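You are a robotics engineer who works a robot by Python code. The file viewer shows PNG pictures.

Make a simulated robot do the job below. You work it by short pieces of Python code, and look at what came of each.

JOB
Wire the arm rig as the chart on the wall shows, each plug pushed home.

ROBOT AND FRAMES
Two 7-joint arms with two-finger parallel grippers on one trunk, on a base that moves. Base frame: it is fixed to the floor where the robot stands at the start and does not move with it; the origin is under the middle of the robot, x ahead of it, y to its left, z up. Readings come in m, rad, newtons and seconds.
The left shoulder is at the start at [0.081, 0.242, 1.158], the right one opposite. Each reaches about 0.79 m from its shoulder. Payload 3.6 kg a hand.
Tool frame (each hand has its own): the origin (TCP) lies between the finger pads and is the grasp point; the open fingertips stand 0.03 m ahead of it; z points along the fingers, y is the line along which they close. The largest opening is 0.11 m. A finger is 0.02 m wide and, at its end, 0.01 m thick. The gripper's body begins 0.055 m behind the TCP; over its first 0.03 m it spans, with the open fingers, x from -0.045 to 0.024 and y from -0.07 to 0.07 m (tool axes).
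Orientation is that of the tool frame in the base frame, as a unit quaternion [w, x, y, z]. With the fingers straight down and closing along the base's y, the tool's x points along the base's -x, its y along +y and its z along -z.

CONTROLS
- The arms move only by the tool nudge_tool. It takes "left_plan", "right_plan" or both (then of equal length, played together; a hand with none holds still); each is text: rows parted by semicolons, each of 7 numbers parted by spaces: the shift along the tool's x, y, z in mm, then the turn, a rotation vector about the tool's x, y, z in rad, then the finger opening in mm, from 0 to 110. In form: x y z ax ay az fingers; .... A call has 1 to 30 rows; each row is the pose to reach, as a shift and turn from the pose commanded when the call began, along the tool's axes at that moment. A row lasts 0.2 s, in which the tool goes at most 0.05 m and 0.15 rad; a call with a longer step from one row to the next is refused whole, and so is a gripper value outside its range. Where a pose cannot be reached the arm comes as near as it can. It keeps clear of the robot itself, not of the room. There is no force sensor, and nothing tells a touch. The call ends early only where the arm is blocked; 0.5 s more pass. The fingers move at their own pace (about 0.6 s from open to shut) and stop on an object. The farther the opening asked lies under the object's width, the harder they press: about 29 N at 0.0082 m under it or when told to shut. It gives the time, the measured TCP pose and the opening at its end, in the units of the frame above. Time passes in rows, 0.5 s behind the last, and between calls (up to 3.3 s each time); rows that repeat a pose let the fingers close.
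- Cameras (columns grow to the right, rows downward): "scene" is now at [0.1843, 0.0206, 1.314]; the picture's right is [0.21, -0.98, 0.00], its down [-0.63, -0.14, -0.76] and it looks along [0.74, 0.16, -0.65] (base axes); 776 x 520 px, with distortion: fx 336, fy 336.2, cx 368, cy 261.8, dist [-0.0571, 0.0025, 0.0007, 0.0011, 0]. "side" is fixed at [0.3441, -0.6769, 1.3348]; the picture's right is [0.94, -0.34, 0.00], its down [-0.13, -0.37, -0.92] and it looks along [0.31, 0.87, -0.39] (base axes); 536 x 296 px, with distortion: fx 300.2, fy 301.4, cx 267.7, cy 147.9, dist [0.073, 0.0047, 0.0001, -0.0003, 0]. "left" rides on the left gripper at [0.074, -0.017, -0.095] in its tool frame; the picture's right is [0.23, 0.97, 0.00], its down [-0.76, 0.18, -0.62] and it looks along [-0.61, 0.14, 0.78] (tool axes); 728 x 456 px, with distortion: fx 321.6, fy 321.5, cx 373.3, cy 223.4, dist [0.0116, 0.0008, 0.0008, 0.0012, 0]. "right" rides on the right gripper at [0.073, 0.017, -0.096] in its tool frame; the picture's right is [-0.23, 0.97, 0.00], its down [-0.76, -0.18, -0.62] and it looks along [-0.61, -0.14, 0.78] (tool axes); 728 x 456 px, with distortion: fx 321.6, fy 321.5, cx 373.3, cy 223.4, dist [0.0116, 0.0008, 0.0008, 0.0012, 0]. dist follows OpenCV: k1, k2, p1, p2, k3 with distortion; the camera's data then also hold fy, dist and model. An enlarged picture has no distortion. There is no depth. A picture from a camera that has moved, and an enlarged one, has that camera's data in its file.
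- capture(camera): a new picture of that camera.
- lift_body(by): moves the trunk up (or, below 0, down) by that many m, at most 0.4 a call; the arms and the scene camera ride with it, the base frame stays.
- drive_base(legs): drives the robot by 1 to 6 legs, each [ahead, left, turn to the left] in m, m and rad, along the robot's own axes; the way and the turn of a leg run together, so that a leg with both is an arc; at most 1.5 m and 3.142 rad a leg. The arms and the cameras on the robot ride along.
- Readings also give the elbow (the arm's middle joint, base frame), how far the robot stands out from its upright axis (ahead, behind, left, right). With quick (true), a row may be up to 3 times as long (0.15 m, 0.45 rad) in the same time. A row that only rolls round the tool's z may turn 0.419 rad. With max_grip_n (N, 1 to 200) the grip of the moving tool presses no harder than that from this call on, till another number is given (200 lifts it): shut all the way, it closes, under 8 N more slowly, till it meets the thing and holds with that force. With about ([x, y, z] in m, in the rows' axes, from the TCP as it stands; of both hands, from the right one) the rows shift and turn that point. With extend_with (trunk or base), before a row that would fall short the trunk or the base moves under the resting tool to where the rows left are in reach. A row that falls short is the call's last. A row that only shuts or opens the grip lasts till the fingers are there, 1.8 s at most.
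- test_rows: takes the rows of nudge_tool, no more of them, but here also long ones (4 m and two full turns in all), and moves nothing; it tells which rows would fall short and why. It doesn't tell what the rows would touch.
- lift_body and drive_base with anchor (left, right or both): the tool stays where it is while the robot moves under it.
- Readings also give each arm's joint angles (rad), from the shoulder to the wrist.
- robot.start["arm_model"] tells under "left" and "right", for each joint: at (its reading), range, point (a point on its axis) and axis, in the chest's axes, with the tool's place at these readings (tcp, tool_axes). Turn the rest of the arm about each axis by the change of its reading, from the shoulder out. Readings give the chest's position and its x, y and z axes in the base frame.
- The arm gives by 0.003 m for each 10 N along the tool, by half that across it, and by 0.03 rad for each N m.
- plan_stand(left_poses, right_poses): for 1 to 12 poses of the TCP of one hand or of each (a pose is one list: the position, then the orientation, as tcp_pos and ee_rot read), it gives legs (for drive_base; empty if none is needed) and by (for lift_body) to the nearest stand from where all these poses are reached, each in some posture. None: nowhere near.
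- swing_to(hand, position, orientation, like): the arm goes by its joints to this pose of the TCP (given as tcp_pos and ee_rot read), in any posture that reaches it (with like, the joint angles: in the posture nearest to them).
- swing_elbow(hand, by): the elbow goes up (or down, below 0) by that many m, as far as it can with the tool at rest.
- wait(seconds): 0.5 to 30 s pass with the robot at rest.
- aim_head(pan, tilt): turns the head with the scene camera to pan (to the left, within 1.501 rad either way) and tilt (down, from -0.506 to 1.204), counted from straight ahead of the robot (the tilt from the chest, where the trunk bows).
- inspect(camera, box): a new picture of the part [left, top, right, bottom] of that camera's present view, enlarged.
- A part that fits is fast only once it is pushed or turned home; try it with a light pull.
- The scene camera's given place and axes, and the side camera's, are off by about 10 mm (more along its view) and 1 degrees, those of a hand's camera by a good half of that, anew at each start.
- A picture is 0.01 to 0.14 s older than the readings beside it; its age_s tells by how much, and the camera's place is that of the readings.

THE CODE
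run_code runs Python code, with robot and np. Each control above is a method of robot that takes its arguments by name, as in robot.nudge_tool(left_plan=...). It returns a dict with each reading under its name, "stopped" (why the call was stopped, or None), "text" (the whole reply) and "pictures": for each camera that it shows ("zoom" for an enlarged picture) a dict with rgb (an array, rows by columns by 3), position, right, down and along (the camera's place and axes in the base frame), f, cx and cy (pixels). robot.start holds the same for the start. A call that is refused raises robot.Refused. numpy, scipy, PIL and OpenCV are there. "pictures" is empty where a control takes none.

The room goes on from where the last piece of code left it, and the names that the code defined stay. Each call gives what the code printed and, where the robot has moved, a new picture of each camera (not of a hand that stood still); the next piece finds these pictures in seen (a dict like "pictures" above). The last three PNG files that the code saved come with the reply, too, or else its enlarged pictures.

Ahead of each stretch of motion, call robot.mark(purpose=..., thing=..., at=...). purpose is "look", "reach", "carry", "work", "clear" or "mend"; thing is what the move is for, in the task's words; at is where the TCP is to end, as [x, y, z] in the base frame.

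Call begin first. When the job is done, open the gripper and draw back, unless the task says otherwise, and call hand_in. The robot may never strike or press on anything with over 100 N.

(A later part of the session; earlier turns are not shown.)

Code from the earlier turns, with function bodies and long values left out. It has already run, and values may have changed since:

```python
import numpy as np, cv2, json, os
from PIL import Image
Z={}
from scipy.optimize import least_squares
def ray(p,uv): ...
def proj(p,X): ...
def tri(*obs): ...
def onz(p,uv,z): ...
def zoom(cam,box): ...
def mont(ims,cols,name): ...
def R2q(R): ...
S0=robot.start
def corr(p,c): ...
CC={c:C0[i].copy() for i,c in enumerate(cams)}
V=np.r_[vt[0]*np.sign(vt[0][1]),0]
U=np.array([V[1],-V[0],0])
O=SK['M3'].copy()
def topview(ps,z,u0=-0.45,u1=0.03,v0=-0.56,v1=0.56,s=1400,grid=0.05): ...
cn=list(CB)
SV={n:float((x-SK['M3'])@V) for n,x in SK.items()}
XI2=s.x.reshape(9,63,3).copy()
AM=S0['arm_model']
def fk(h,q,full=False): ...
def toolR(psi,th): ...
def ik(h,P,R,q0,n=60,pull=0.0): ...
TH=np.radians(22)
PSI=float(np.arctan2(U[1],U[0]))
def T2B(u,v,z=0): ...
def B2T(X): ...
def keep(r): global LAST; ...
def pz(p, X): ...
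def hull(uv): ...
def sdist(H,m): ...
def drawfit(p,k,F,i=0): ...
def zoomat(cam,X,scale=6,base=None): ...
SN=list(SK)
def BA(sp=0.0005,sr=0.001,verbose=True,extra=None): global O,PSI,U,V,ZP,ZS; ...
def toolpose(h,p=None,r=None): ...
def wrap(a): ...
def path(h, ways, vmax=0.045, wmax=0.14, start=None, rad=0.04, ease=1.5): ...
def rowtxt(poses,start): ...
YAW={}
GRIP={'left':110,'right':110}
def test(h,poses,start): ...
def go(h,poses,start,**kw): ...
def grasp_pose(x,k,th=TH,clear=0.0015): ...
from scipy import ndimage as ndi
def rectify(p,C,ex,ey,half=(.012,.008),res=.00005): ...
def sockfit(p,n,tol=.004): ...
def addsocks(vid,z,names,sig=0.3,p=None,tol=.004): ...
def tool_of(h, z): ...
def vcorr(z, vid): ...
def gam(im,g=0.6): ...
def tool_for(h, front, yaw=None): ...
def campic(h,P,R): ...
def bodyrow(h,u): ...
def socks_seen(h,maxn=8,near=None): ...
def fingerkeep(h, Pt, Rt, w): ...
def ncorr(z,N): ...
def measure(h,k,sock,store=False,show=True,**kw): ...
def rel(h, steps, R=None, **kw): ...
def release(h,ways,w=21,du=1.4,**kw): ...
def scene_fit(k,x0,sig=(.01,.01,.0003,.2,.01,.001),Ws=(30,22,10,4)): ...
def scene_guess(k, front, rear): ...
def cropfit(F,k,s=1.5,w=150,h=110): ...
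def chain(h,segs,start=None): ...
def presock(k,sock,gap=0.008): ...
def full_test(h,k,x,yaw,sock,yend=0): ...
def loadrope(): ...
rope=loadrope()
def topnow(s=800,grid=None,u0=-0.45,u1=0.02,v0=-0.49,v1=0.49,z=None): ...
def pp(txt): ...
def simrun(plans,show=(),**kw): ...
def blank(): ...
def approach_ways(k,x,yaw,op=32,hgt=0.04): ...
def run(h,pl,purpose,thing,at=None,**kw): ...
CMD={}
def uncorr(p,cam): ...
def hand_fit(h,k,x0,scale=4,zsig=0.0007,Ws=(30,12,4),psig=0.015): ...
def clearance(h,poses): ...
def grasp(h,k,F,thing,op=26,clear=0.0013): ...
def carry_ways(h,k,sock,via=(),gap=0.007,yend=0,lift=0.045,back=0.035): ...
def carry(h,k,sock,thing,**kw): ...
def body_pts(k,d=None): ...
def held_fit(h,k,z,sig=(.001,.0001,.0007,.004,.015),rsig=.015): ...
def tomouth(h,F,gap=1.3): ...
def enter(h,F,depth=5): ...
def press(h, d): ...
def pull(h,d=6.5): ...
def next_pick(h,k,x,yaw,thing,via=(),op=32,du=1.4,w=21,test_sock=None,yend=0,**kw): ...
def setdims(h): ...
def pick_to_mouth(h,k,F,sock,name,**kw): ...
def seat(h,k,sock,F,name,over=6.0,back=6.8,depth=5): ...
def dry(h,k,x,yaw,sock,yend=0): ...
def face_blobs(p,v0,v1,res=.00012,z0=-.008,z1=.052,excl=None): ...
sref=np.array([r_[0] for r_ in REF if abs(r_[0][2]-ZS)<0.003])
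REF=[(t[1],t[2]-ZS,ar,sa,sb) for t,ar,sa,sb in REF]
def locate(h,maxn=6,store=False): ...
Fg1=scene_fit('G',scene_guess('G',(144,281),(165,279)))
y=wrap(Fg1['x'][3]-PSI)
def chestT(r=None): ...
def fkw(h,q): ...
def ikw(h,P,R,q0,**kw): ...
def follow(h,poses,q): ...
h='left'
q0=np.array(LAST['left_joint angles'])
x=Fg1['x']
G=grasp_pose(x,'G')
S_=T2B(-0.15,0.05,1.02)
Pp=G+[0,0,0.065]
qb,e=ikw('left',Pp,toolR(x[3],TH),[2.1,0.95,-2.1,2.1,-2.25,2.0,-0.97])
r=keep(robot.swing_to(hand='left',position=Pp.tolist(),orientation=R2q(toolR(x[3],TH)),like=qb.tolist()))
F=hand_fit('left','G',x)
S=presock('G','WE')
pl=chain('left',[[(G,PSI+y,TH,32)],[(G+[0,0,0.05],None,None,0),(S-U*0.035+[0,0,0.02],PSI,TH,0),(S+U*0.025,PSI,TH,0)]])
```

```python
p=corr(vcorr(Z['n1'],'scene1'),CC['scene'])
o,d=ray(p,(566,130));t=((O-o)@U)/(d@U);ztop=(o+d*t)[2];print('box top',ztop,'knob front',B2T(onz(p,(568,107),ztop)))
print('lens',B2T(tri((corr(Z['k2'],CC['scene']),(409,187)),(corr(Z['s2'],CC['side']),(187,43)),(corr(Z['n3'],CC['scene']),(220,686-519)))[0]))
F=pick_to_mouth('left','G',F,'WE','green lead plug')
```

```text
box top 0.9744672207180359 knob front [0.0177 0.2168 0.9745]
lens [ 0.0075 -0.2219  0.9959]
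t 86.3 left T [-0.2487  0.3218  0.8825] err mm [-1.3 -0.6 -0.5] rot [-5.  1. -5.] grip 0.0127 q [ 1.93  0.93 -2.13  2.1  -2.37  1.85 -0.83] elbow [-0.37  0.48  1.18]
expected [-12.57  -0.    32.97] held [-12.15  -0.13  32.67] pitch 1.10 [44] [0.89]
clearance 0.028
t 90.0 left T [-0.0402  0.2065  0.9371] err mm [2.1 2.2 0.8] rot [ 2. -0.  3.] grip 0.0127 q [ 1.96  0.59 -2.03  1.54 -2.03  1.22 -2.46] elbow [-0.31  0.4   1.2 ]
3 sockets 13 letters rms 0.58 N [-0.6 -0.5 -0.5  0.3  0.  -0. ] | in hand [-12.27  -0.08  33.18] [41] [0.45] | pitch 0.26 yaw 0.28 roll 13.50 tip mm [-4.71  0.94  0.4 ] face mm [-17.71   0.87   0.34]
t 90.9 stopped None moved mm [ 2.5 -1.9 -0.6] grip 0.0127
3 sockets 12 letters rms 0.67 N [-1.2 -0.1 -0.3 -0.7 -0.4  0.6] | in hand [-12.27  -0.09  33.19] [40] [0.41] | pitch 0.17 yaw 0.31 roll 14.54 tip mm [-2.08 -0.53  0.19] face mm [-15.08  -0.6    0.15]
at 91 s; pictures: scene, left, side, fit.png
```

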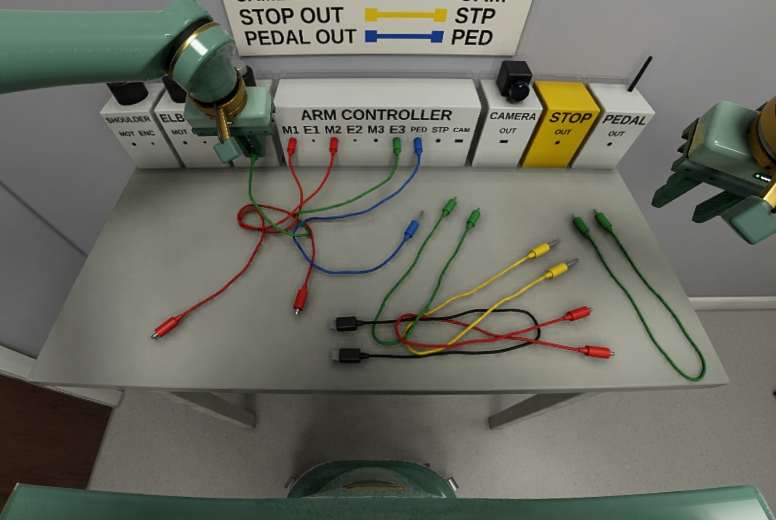

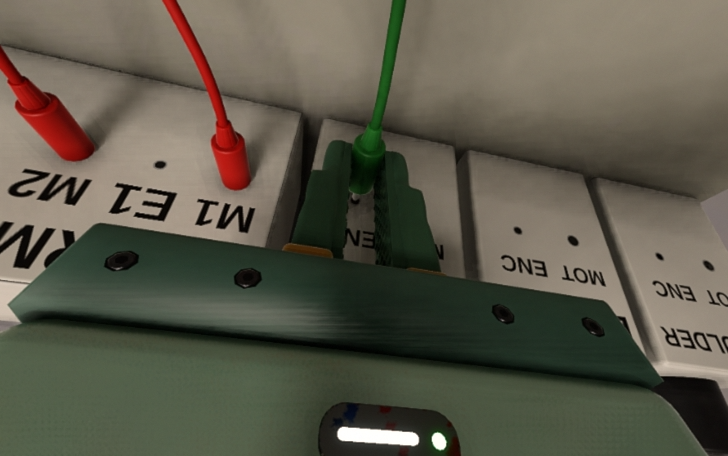

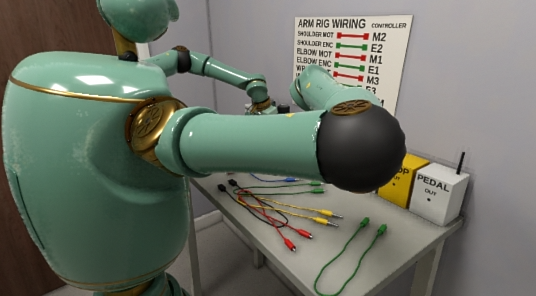

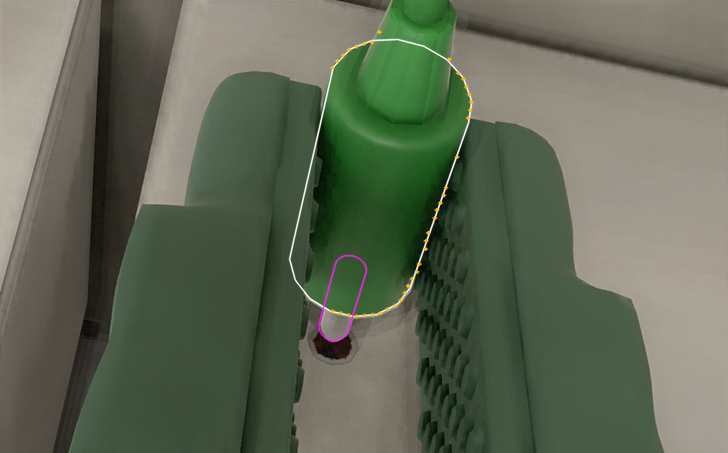

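```python
F=seat('left','G','WE',F,'green lead plug')
setdims('right');Fn=scene_fit('R',scene_guess('R',(157,333),(177,318)));setdims('left')
dry('left','R',Fn['x'],wrap(Fn['x'][3]-PSI),'SM');blank()
```

```text
t 91.8 stopped None moved mm [6.4 0.  0.8] grip 0.0127
3 sockets 11 letters rms 0.63 N [-1.2 -1.  -0.3  0.3  0.  -0.3] | in hand [-12.23  -0.08  33.11] [37] [0.36] | pitch 0.19 yaw 0.22 roll 12.67 tip mm [ 3.85 -0.09  0.03] face mm [-9.15 -0.14 -0.01]
t 93.2 stopped None moved mm [ 8.9 -0.5 -1. ] grip 0.0127
3 sockets 11 letters rms 0.67 N [-1.2 -0.   1.2  0.5 -0.1 -0.2] | in hand [-12.28  -0.11  33.2 ] [38] [0.35] | pitch 0.63 yaw 0.18 roll 17.05 tip mm [14.03 -0.03 -0.01] face mm [ 1.03 -0.07 -0.15]
scene fit [-0.3314  0.2978  0.8566] yaw 135.7 pitch 0.2 [83] [0.22]
42 rows: left hand would fall short: row 21 (row 21: joint 7 at its end (1 is at the shoulder); short by 0.021 m and 0.017 rad; another posture of the arm reaches the last pose; with extend_with the robot looks for a place from which the rows are in reach)
at 93 s; pictures: scene, left, side, fit.png
```

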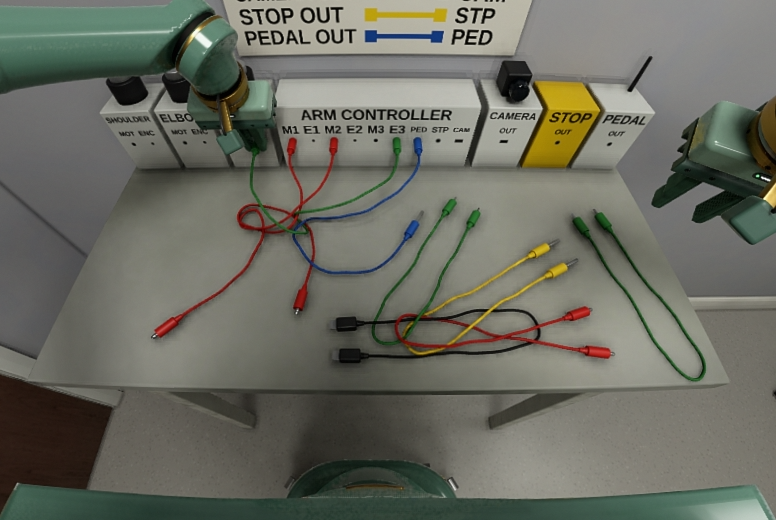

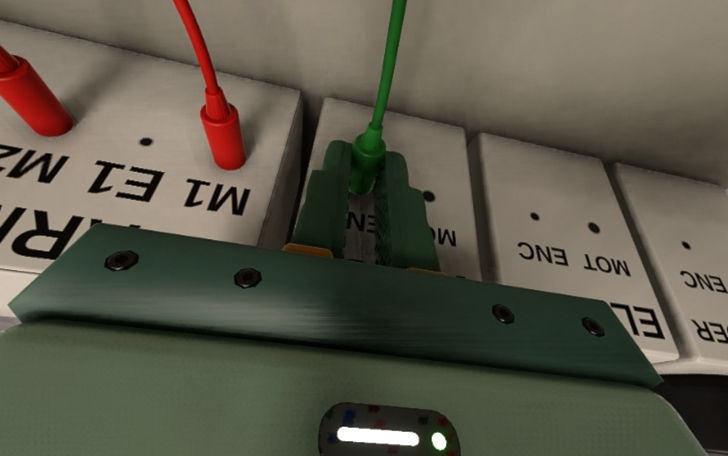

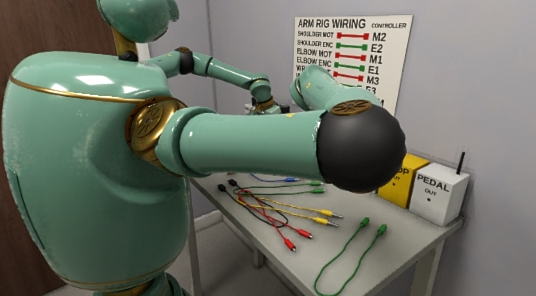

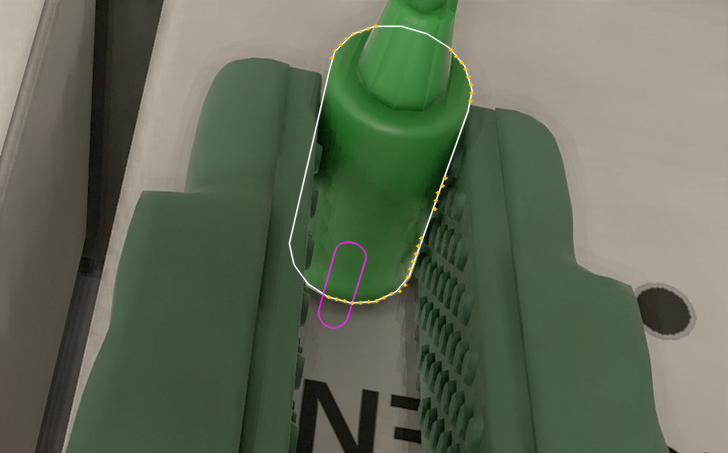

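```python
p=corr(S0['pictures']['scene'],CC['scene'])
for uv in((137,402),(108,470),(97,487),(84,519),(245,500),(492,482),(650,355),(775,348)): print(uv,B2T(onz(p,uv,0)).round(2))
p=corr(S0['pictures']['side'],CC['side'])
for uv in((170,240),(80,275),(215,222)): print('side',uv,B2T(onz(p,uv,0)).round(2))
print(LAST['stands out'],B2T(LAST['left_elbow']),B2T(LAST['right_elbow']))
Image.fromarray(topnow(1400,0.05)).save('m.png')
```

```text
(137, 402) [0.02 0.94 0.  ]
(108, 470) [-0.25  0.94  0.  ]
(97, 487) [-0.3   0.96  0.  ]
(84, 519) [-0.4   0.95 -0.  ]
(245, 500) [-0.35  0.42  0.  ]
(492, 482) [-0.35 -0.43  0.  ]
(650, 355) [ 0.09 -1.35  0.  ]
(775, 348) [ 0.06 -2.05  0.  ]
side (170, 240) [-0.28  0.96  0.  ]
side (80, 275) [-0.78  0.99  0.  ]
side (215, 222) [0.04 0.96 0.  ]
[0.656, 0.314, 0.46, 0.604] [-0.2989  0.3877  1.1982] [-0.4847 -0.5303  1.218 ]
at 93 s; pictures: m.png
```

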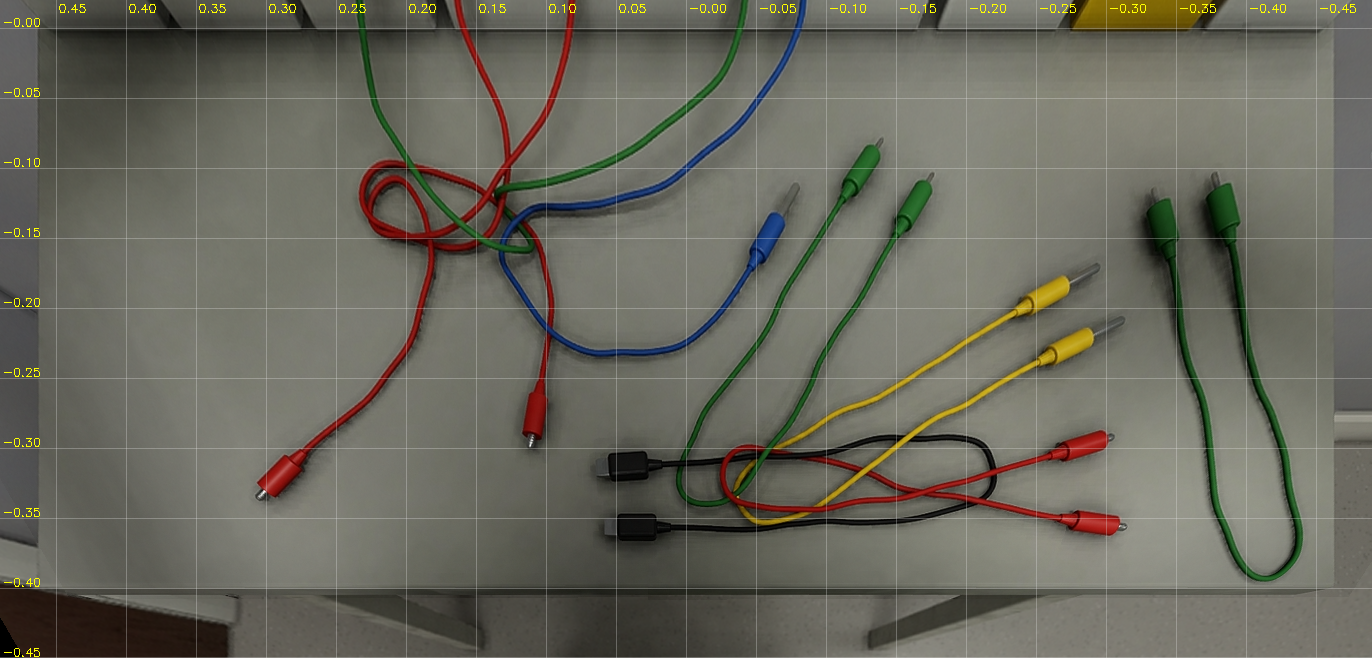

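```python
def family(h,P,R,seed,dv=0,dz=0):
    P=P-V*dv-[0,0,dz];out=[]
    for q3 in np.arange(-2.5,-0.6,0.15):
        q=np.array(seed,float);q[2]=q3;lim=np.array(AM[h]['range']).copy();c,A=chestT();Pc,Rc=A.T@(P-c),A.T@R
        for it in range(40):
            p,r_,ax,pt=fk(h,q,True);e=np.r_[Pc-p,0.3*cv2.Rodrigues(Rc@r_.T)[0].ravel()]
            if np.linalg.norm(e)<1e-4:break
            J=np.vstack([np.cross(ax,p-pt).T,0.3*ax.T]);J[:,2]=0;dq=J.T@np.linalg.solve(J@J.T+1e-5*np.eye(6),e);q+=dq*min(1,.4/np.abs(dq).max())
        if np.linalg.norm(e)<1e-3: out.append((np.minimum(q-lim[:,0],lim[:,1]-q).min(),q,B2T(c+A@pt[3])))
    return out
S=presock('R','SM')+U*0.024
for dv in(0,0.06,0.12):
    fam=family('left',S,toolR(PSI,TH),LAST['left_joint angles'],dv)
    print(dv,[(round(f[1][2],2),round(f[1][6],2),round(f[2][2],2)) for f in fam[:8]]);print('  best',max(fam,key=lambda f:f[0])[:2])
blank()
```

```text
0 [(np.float64(-2.5), np.float64(-3.12), np.float64(1.23)), (np.float64(-2.35), np.float64(-3.1), np.float64(1.21)), (np.float64(-2.2), np.float64(-3.1), np.float64(1.2)), (np.float64(-2.05), np.float64(-3.12), np.float64(1.18)), (np.float64(-1.9), np.float64(-3.13), np.float64(1.17)), (np.float64(-1.75), np.float64(-3.16), np.float64(1.15)), (np.float64(-1.6), np.float64(-3.19), np.float64(1.14)), (np.float64(-1.45), np.float64(-3.22), np.float64(1.13))]
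  best (np.float64(-0.10112371038564039), array([ 2.0876,  0.8442, -2.35  ,  1.239 , -1.5237,  0.9385, -3.1031]))
0.06 [(np.float64(-2.5), np.float64(-2.88), np.float64(1.24)), (np.float64(-2.35), np.float64(-2.88), np.float64(1.22)), (np.float64(-2.2), np.float64(-2.89), np.float64(1.2)), (np.float64(-2.05), np.float64(-2.91), np.float64(1.19)), (np.float64(-1.9), np.float64(-2.94), np.float64(1.17)), (np.float64(-1.75), np.float64(-2.97), np.float64(1.16)), (np.float64(-1.6), np.float64(-3.01), np.float64(1.14)), (np.float64(-1.45), np.float64(-3.06), np.float64(1.12))]
  best (np.float64(0.12437769869747184), array([ 2.1072,  0.7729, -2.35  ,  1.3546, -1.6219,  0.9276, -2.8776]))
0.12 [(np.float64(-2.5), np.float64(-2.68), np.float64(1.25)), (np.float64(-2.35), np.float64(-2.68), np.float64(1.23)), (np.float64(-2.2), np.float64(-2.71), np.float64(1.21)), (np.float64(-2.05), np.float64(-2.74), np.float64(1.19)), (np.float64(-1.9), np.float64(-2.77), np.float64(1.17)), (np.float64(-1.75), np.float64(-2.82), np.float64(1.16)), (np.float64(-1.6), np.float64(-2.87), np.float64(1.14)), (np.float64(-1.45), np.float64(-2.92), np.float64(1.12))]
  best (np.float64(0.29646914090116194), array([ 2.0365,  0.7231, -2.2   ,  1.4226, -1.8127,  1.0266, -2.7055]))
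at 93 s; pictures: none, as the robot has not moved
```

```python
x=Fn['x'];y=wrap(x[3]-PSI);G=grasp_pose(x,'R');DV=0.20
P0=toolpose('left')[0]
pl=release('left',[(P0-U*0.045+[0,0,0.06],YAW['left']+0.2,TH,32),(G-V*DV+[0,0,0.075],PSI+y,TH,32)],ease=2);print(clearance('left',pl[0][4:]))
r=run('left',pl,'reach','red lead plug for SHOULDER MOT',G)
if r:
    hd=LAST['robot x, y, heading'][2];d=V*DV
    r=keep(robot.drive_base(legs=[[float(d@[np.cos(hd),np.sin(hd),0]),float(d@[-np.sin(hd),np.cos(hd),0]),0]]))
    print(r['t'],r['stopped'],B2T(np.r_[r['robot x, y, heading'][:2],0]),r['robot x, y, heading'][2]-PSI,B2T(r['left_tcp_pos']),r['left_joint angles'])
    CMD['left']=toolpose('left');F=hand_fit('left','R',x);Image.fromarray(gam(drawfit(F['p'],'R',F),.8)).save('m.png')
```

```text
0.05320225850993623
t 97.9 left T [-0.3152  0.0816  0.9578] err mm [-1.1  0.3  0.1] rot [-0.  6.  4.] grip 0.0318 q [ 1.77  0.33 -1.68  1.97 -2.02  2.13  0.15] elbow [-0.27  0.32  1.16]
100.1 None [-0.6575  0.2016  0.    ] 0.0017493753953896074 [-0.3146  0.2799  0.9582] [1.77, 0.326, -1.679, 1.97, -2.018, 2.129, 0.145]
hand fit [-0.3307  0.2981  0.8568] yaw 135.5 pitch 0.0 [74] [0.34] in tool [ 15.49  -1.38 102.25] cam-cmd [ 0.8  0.5 -0.9]
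at 100 s; pictures: scene, right, left, side, m.png
```

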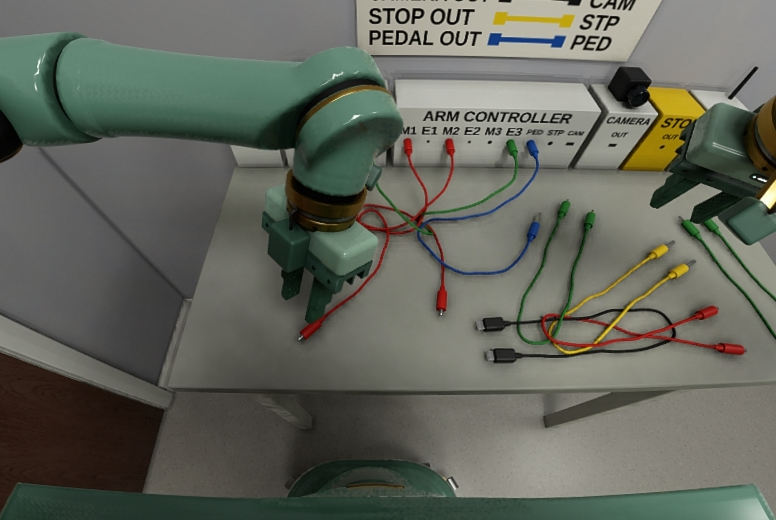

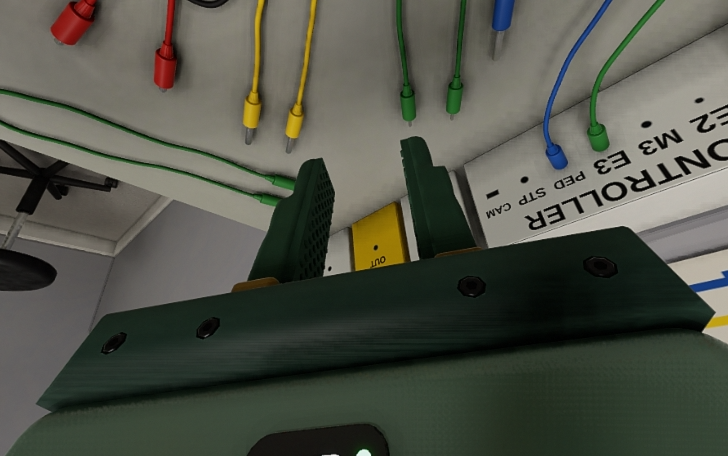

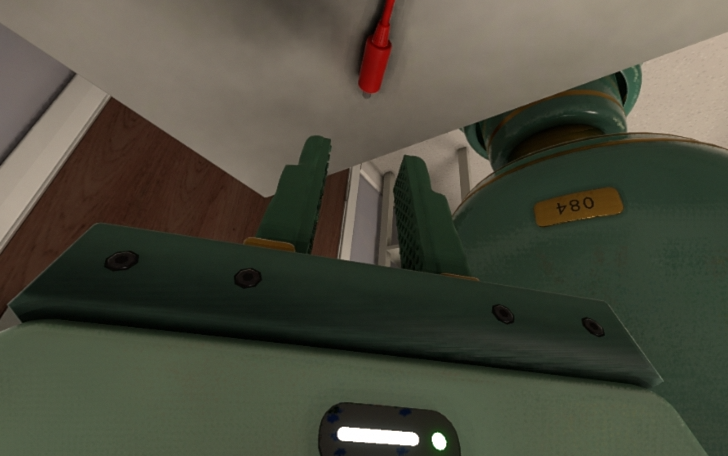

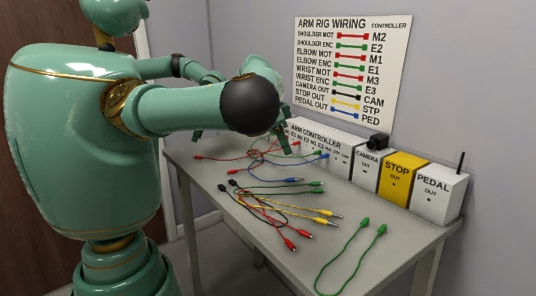

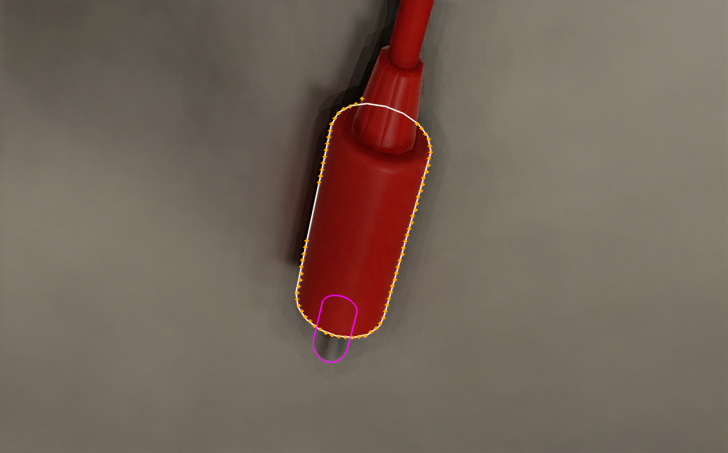

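```python
F=pick_to_mouth('left','R',F,'SM','red lead plug',back=0.025)
```

```text
t 102.1 left T [-0.3151  0.2814  0.883 ] err mm [-1.5 -0.3  0.3] rot [-2.  3.  1.] grip 0.0125 q [ 1.64  0.32 -1.78  1.93 -2.13  2.    0.18] elbow [-0.27  0.52  1.12]
expected [-12.57  -0.    32.97] held [-12.91  -0.12  33.1 ] pitch 0.65 [47] [0.55]
clearance 0.027
t 106.8 left T [-0.0389  0.4332  0.9371] err mm [1.6 0.7 1. ] rot [3. 5. 2.] grip 0.0125 q [ 2.01  0.64 -2.1   1.56 -1.99  1.14 -2.48] elbow [-0.31  0.61  1.21]
3 sockets 7 letters rms 1.07 N [-0.3 -1.1  0.1 -0.4 -0.3  0.3] | in hand [-13.17  -0.1   33.66] [48] [0.52] | pitch 0.32 yaw 0.29 roll 4.32 tip mm [-5.92 -0.4   1.  ] face mm [-15.42  -0.45   0.95]
t 107.5 stopped None moved mm [ 4.3 -0.4 -2. ] grip 0.0125
2 sockets 7 letters rms 1.08 N [-0.7 -1.   0.3 -0.3 -0.4 -0. ] | in hand [-13.19  -0.05  33.17] [48] [0.68] | pitch 0.65 yaw 0.28 roll 4.37 tip mm [-1.01 -0.19  0.02] face mm [-10.51  -0.23  -0.09]
at 108 s; pictures: scene, left, side, fit.png
```

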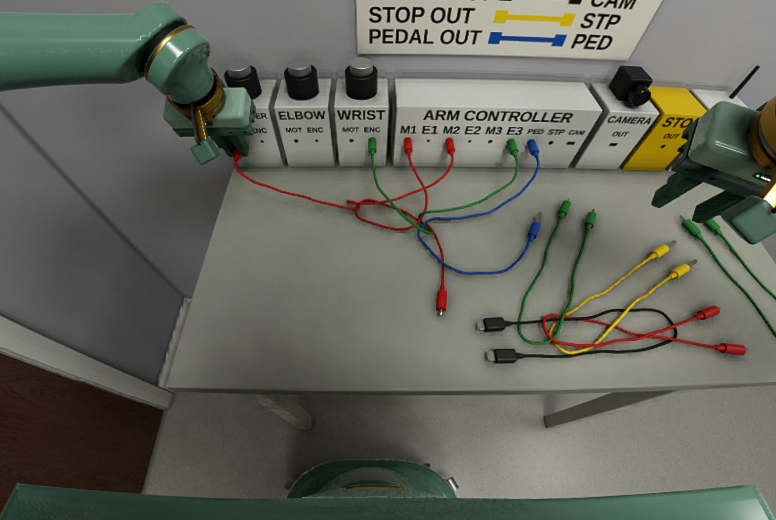

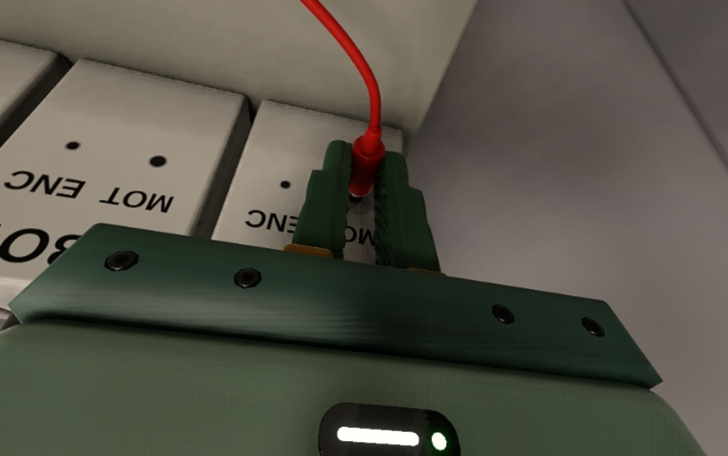

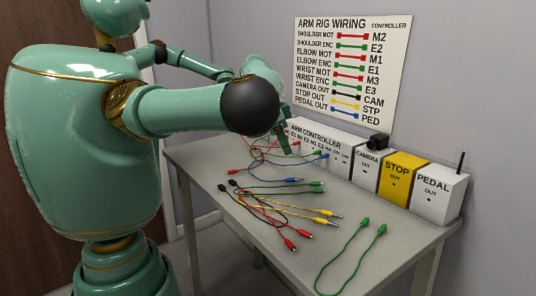

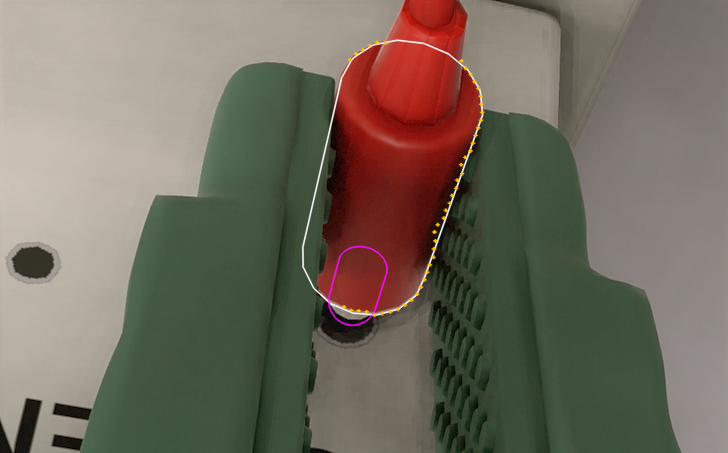

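```python
F=seat('left','R','SM',F,'red lead plug')
setdims('right');Fn=scene_fit('R',scene_guess('R',(441,311),(442,290)));setdims('left')
dry('left','R',Fn['x'],wrap(Fn['x'][3]-PSI-np.pi)+np.pi,'EM')
mont([gam(zoom('scene',[330,170,480,290])['rgb'],.8)],1,'m.png')
```

```text
t 108.4 stopped None moved mm [ 5.  -0.5  0.5] grip 0.0125
2 sockets 6 letters rms 1.14 N [-1.7 -0.8  0.3 -0.1 -0.3 -0.2] | in hand [-13.19  -0.09  33.11] [49] [0.51] | pitch 0.78 yaw 0.37 roll 5.54 tip mm [ 3.37 -0.52  0.29] face mm [-6.13 -0.58  0.16]
t 109.6 stopped None moved mm [5.4 0.5 0.2] grip 0.0125
3 sockets 7 letters rms 1.11 N [ 0.  -1.2  0.4 -0.  -0.5  0. ] | in hand [-13.18  -0.08  33.11] [48] [0.43] | pitch 1.13 yaw 0.39 roll 5.79 tip mm [10.2  -0.16  0.61] face mm [ 0.71 -0.23  0.42]
scene fit [-0.2892  0.1071  0.8566] yaw 173.8 pitch 0.1 [76] [0.08]
51 rows: every row is in reach
at 110 s; pictures: scene, left, side, fit.png, m.png
```

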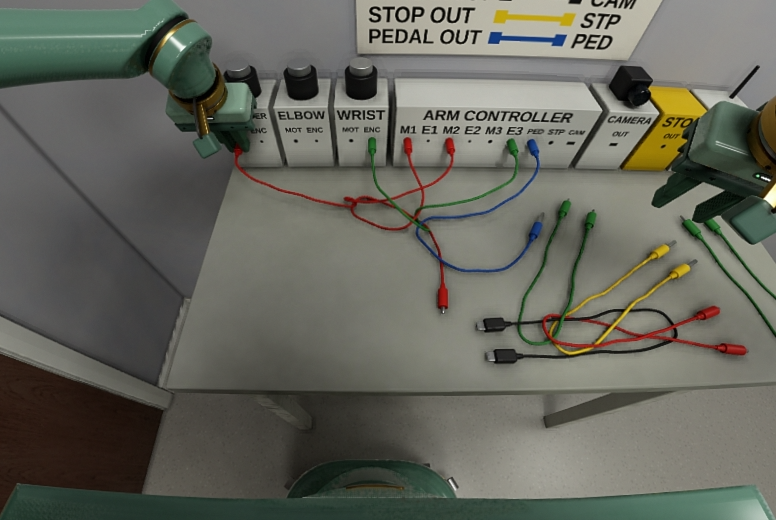

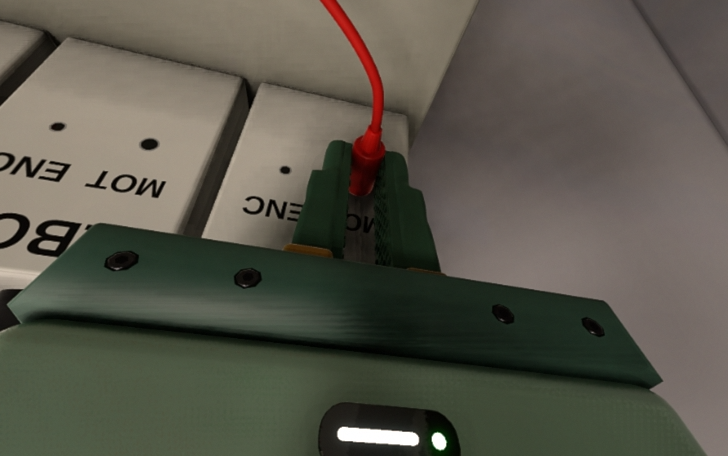

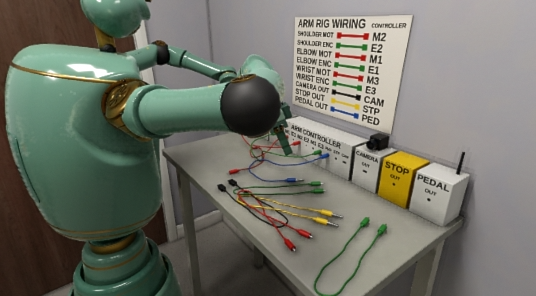

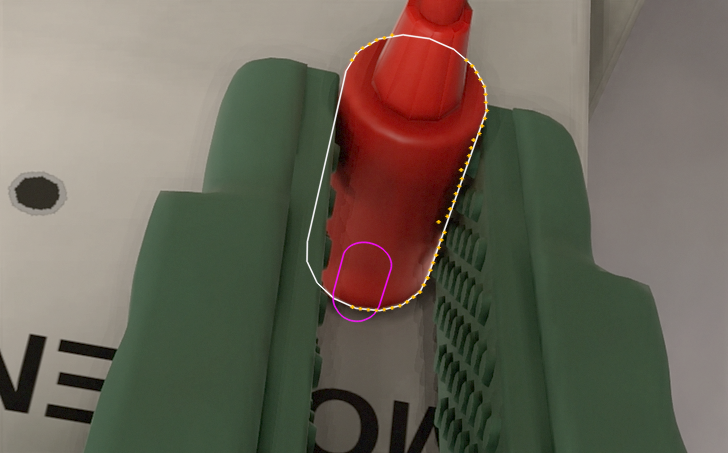

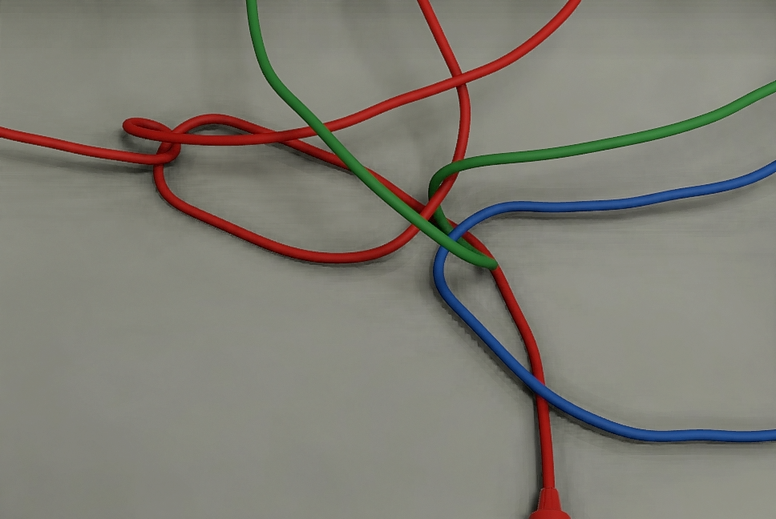

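```python
a=zoom('scene',[300,170,430,257]);b=zoom('scene',[370,185,500,272])
A_=cv2.resize(gam(a['rgb'],.8)[130:290,220:460],None,fx=3,fy=3,interpolation=cv2.INTER_CUBIC);B_=cv2.resize(gam(b['rgb'],.8)[140:320,200:440],None,fx=3,fy=3,interpolation=cv2.INTER_CUBIC)
mont([A_,B_],2,'m.png')
sb=robot.capture(camera='scene')['pictures']['scene']
T=topview([corr(sb,CC['scene'])]+[corr(zoom('scene',b),CC['scene']) for b in([200,130,480,310],[380,130,640,320])],ZP-0.002,-0.33,0.02,-0.15,0.47,2400,0.05);Image.fromarray(T).save('top.png')
```

```text
at 110 s; pictures: m.png, top.png
```

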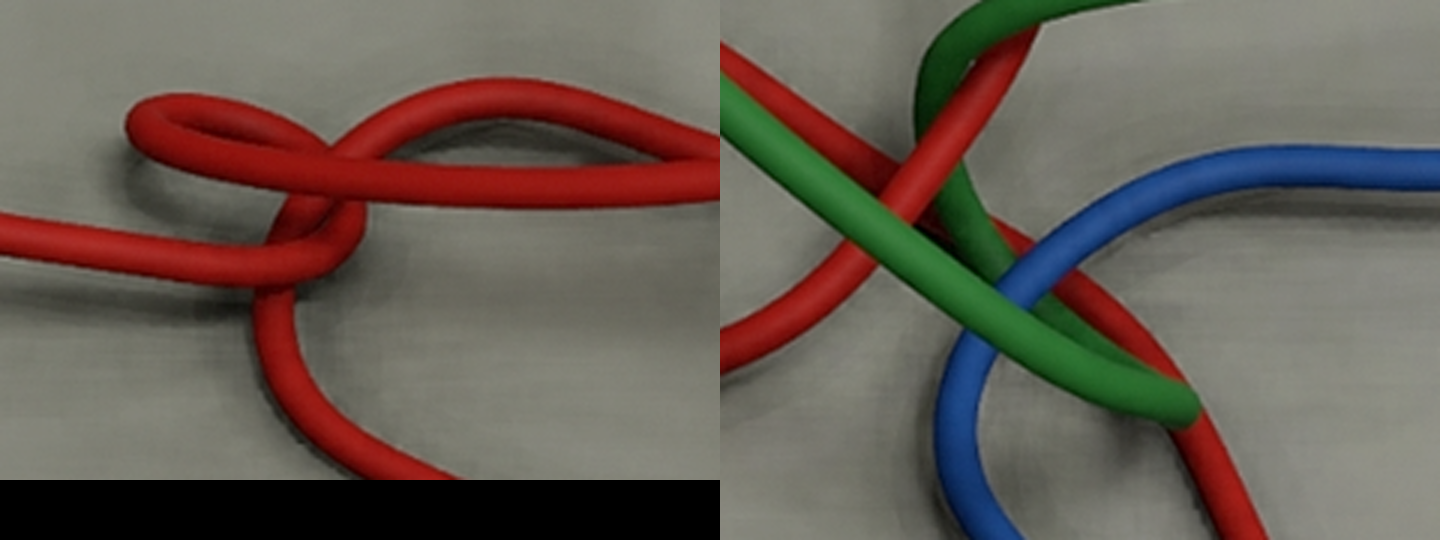

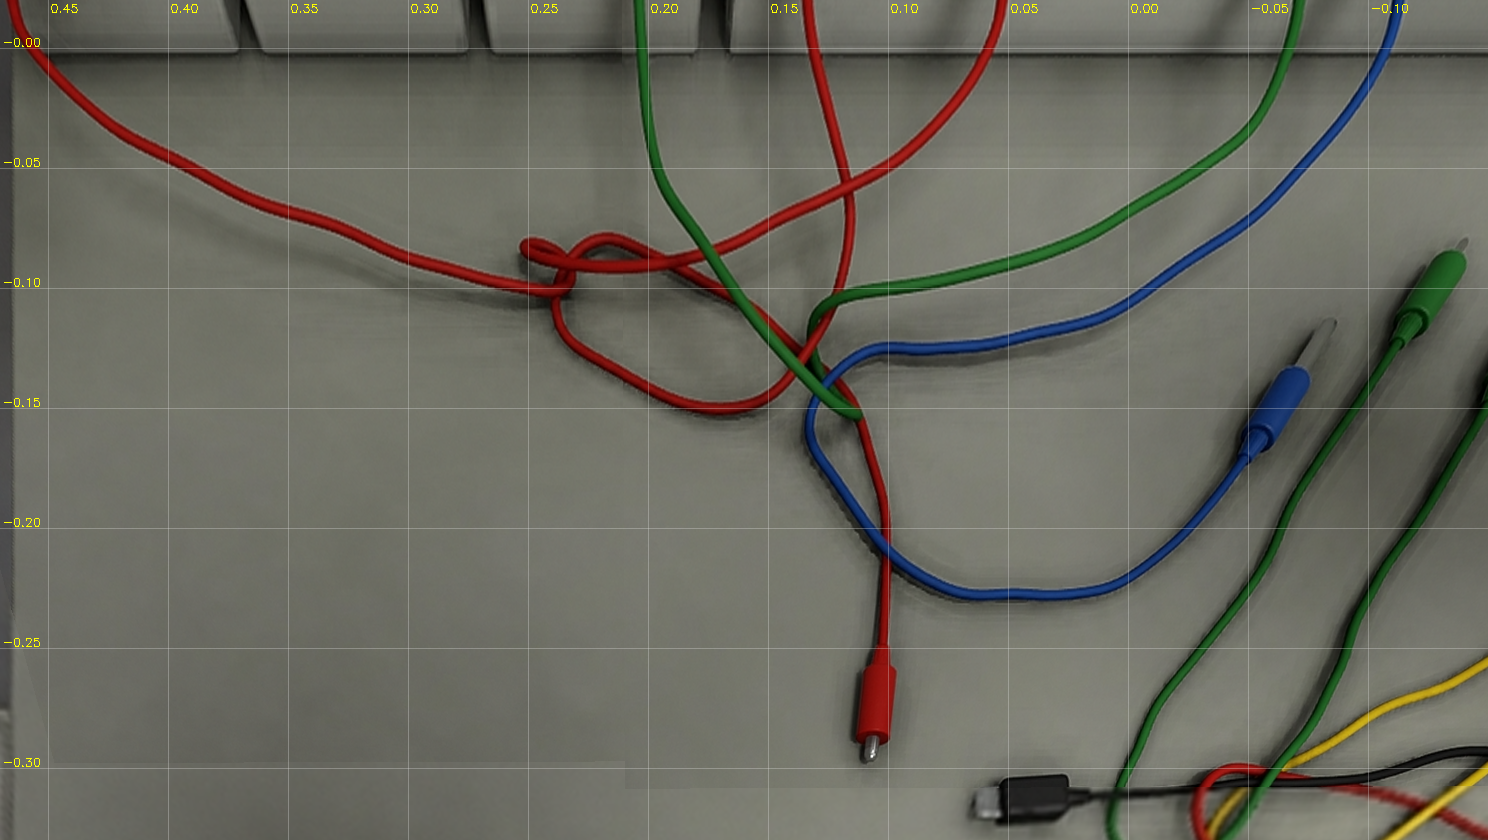

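```python
s=rope.Sim(XI2,g=6)
for mv in pp('B0>PED RB0>M1+ RA0>M2+ GL0>E3+ GL1>WE RA1>SM-'): s.move(*mv[:3],**mv[3])
s.move('B',1,(-0.142,-0.066,np.radians(-33)))
X1=s.x.reshape(9,63,3).copy()
for c in('GM','RC','Y','K','GR'): X1[cn.index(c)]=XI2[cn.index(c)]
np.save('x1.npy',X1);FIX=[('B',0),('RB',0),('RA',0),('GL',0),('GL',1),('RA',1)]
simrun({'a':'RB1>EM- GM0>E1 RC0>WM K0>CAM- GM1>EE B1>PO Y1>STP RC1>M3 K1>CO- Y0>SO GR0>E2 GR1>SE',
'b':'RB1>EM- GM0>E1 RC0>M3 K0>CAM- GM1>EE B1>PO Y1>STP RC1>WM K1>CO- Y0>SO GR0>E2 GR1>SE'},show='ab',g=6,X0='x1.npy',fixed=FIX)
```

```text
a RB1>EM (-0.32,0.13,179) d75 T0.1/0.0 | GM0>E1 (-0.10,-0.13,-29) d47 T0.1/0.0 | RC0>WM (-0.30,-0.28,-74) d43 T0.2/0.0 | K0>CAM (-0.32,0.04,123) d32 T0.1/0.0 | GM1>EE (-0.13,-0.16,12) d3 T0.0/0.0 | B1>PO (-0.15,-0.06,-59) d68 T0.3/0.1 | Y1>STP (-0.23,-0.27,-86) d35 T0.1/0.1 | RC1>M3 (-0.27,-0.18,-110) d2 T0.1/0.1 | K1>CO (-0.36,0.03,75) d82 T0.1/0.1 | Y0>SO (-0.19,-0.26,-60) d34 T0.1/0.1 | GR0>E2 (-0.14,-0.34,14) d44 T0.1/0.1 | GR1>SE (-0.13,-0.39,-35) d67 T0.1/0.1
{'RB-GL': 1.5, 'GL-B': 1.0, 'B-K': -1.0, 'RC-Y': -1.0}
b RB1>EM (-0.32,0.13,179) d75 T0.1/0.0 | GM0>E1 (-0.10,-0.13,-29) d47 T0.1/0.0 | RC0>M3 (-0.30,-0.28,-74) d43 T0.1/0.0 | K0>CAM (-0.31,0.04,118) d36 T0.1/0.0 | GM1>EE (-0.13,-0.16,9) d6 T0.0/0.0 | B1>PO (-0.15,-0.06,-59) d67 T0.2/0.1 | Y1>STP (-0.23,-0.28,-70) d39 T0.1/0.1 | RC1>WM (-0.35,-0.28,-126) d83 T0.1/0.1 | K1>CO (-0.36,0.03,83) d83 T0.1/0.1 | Y0>SO (-0.19,-0.25,-55) d23 T0.1/0.1 | GR0>E2 (-0.14,-0.34,14) d44 T0.1/0.1 | GR1>SE (-0.13,-0.39,-34) d67 T0.1/0.1
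{'RB-GL': 1.5, 'GL-B': 1.0, 'B-K': -1.0, 'RC-Y': -1.0}
at 110 s; pictures: m.png
```

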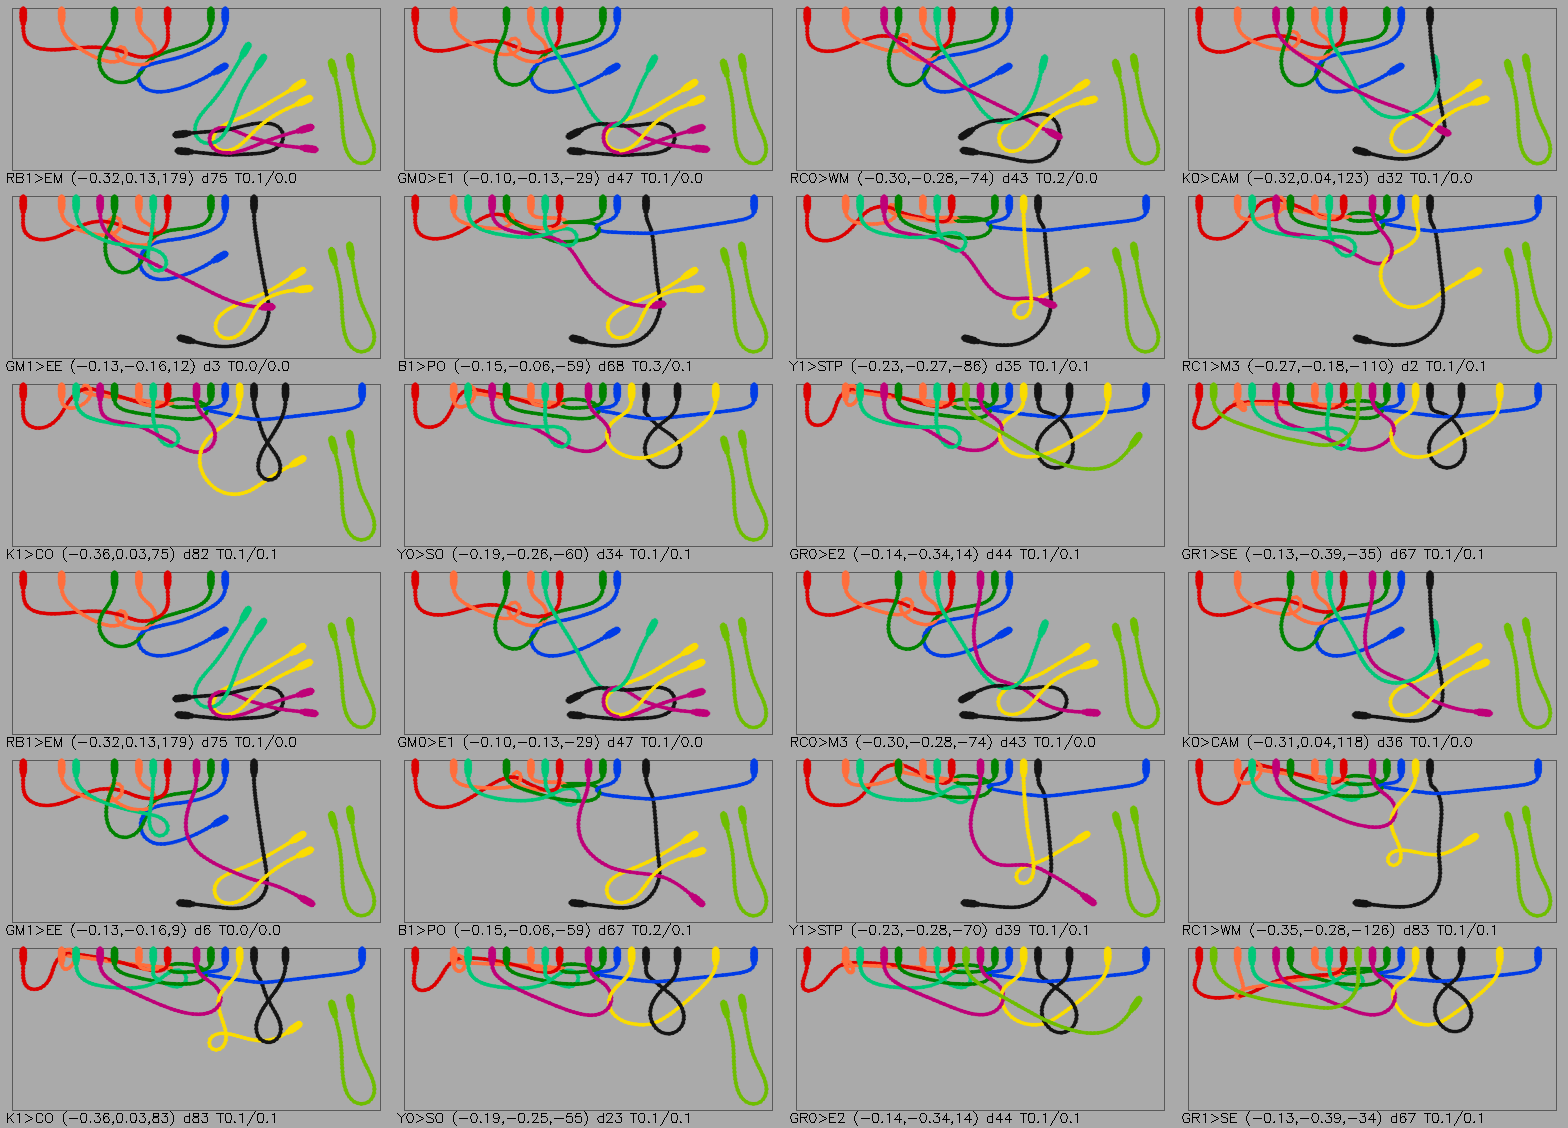

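```python
simrun({'c':'RB1>EM- GM0>E1 RC0>M3 K0>CAM@-0.2,-0.05;-0.07,-0.08- GM1>EE B1>PO Y1>STP RC1>WM',
'd':'RB1>EM- GM0>E1 RC0>M3 K0>CAM@-0.2,0.02;-0.07,-0.04- GM1>EE B1>PO Y1>STP RC1>WM',
'e':'RB1>EM- GM0>E1 K0>CAM@-0.2,-0.05;-0.07,-0.08- RC0>M3 GM1>EE B1>PO Y1>STP RC1>WM',
'f':'RB1>EM- GM0>E1 RC0>M3 B1>PO K0>CAM@-0.2,-0.03;-0.07,-0.07- GM1>EE Y1>STP RC1>WM'},show='cdef',g=6,X0='x1.npy',fixed=FIX)
```

```text
c RB1>EM (-0.32,0.13,179) d75 T0.1/0.0 | GM0>E1 (-0.10,-0.13,-29) d47 T0.1/0.0 | RC0>M3 (-0.30,-0.28,-74) d43 T0.1/0.0 | K0>CAM (-0.31,0.04,118) d36 T0.1/0.0 | GM1>EE (-0.13,-0.16,6) d8 T0.0/0.0 | B1>PO (-0.15,-0.06,-59) d66 T0.2/0.1 | Y1>STP (-0.23,-0.28,-71) d39 T0.1/0.1 | RC1>WM (-0.35,-0.28,-126) d83 T0.1/0.1
{'RB-GL': 1.5, 'RB-GM': 1.0, 'GL-B': 1.0, 'RC-Y': -1.0}
d RB1>EM (-0.32,0.13,179) d75 T0.1/0.0 | GM0>E1 (-0.10,-0.13,-29) d47 T0.1/0.0 | RC0>M3 (-0.30,-0.28,-74) d43 T0.1/0.0 | K0>CAM (-0.31,0.04,118) d36 T0.1/0.0 | GM1>EE (-0.13,-0.16,2) d9 T0.0/0.0 | B1>PO (-0.15,-0.06,-59) d67 T0.2/0.1 | Y1>STP (-0.23,-0.28,-71) d39 T0.1/0.1 | RC1>WM (-0.35,-0.28,-121) d83 T0.1/0.1
{'RB-GL': 1.5, 'GL-B': 1.0, 'RC-Y': -1.0}
e RB1>EM (-0.32,0.13,179) d75 T0.1/0.0 | GM0>E1 (-0.10,-0.13,-29) d47 T0.1/0.0 | K0>CAM (-0.32,0.04,117) d35 T0.1/0.0 | RC0>M3 (-0.30,-0.27,-88) d36 T0.0/0.0 | GM1>EE (-0.12,-0.16,6) d9 T0.0/0.0 | B1>PO (-0.15,-0.06,-65) d4 T0.6/0.3 | Y1>STP (-0.23,-0.28,-69) d39 T0.3/0.2 | RC1>WM (-0.34,-0.24,-108) d60 T0.2/0.1
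{'RB-GL': 1.5, 'GL-B': 1.0, 'RC-Y': -1.0, 'RC-K': -1.0}
f RB1>EM (-0.32,0.13,179) d75 T0.1/0.0 | GM0>E1 (-0.10,-0.13,-29) d47 T0.1/0.0 | RC0>M3 (-0.30,-0.28,-74) d43 T0.1/0.0 | B1>PO (-0.15,-0.06,-59) d65 T0.2/0.1 | K0>CAM (-0.32,0.04,118) d36 T0.1/0.1 | GM1>EE (-0.14,-0.16,5) d9 T0.1/0.1 | Y1>STP (-0.23,-0.28,-65) d40 T0.1/0.1 | RC1>WM (-0.35,-0.28,-114) d78 T0.1/0.1
{'RB-GL': 1.5, 'GL-B': 1.0, 'RC-Y': -1.0}
at 110 s; pictures: m.png
```

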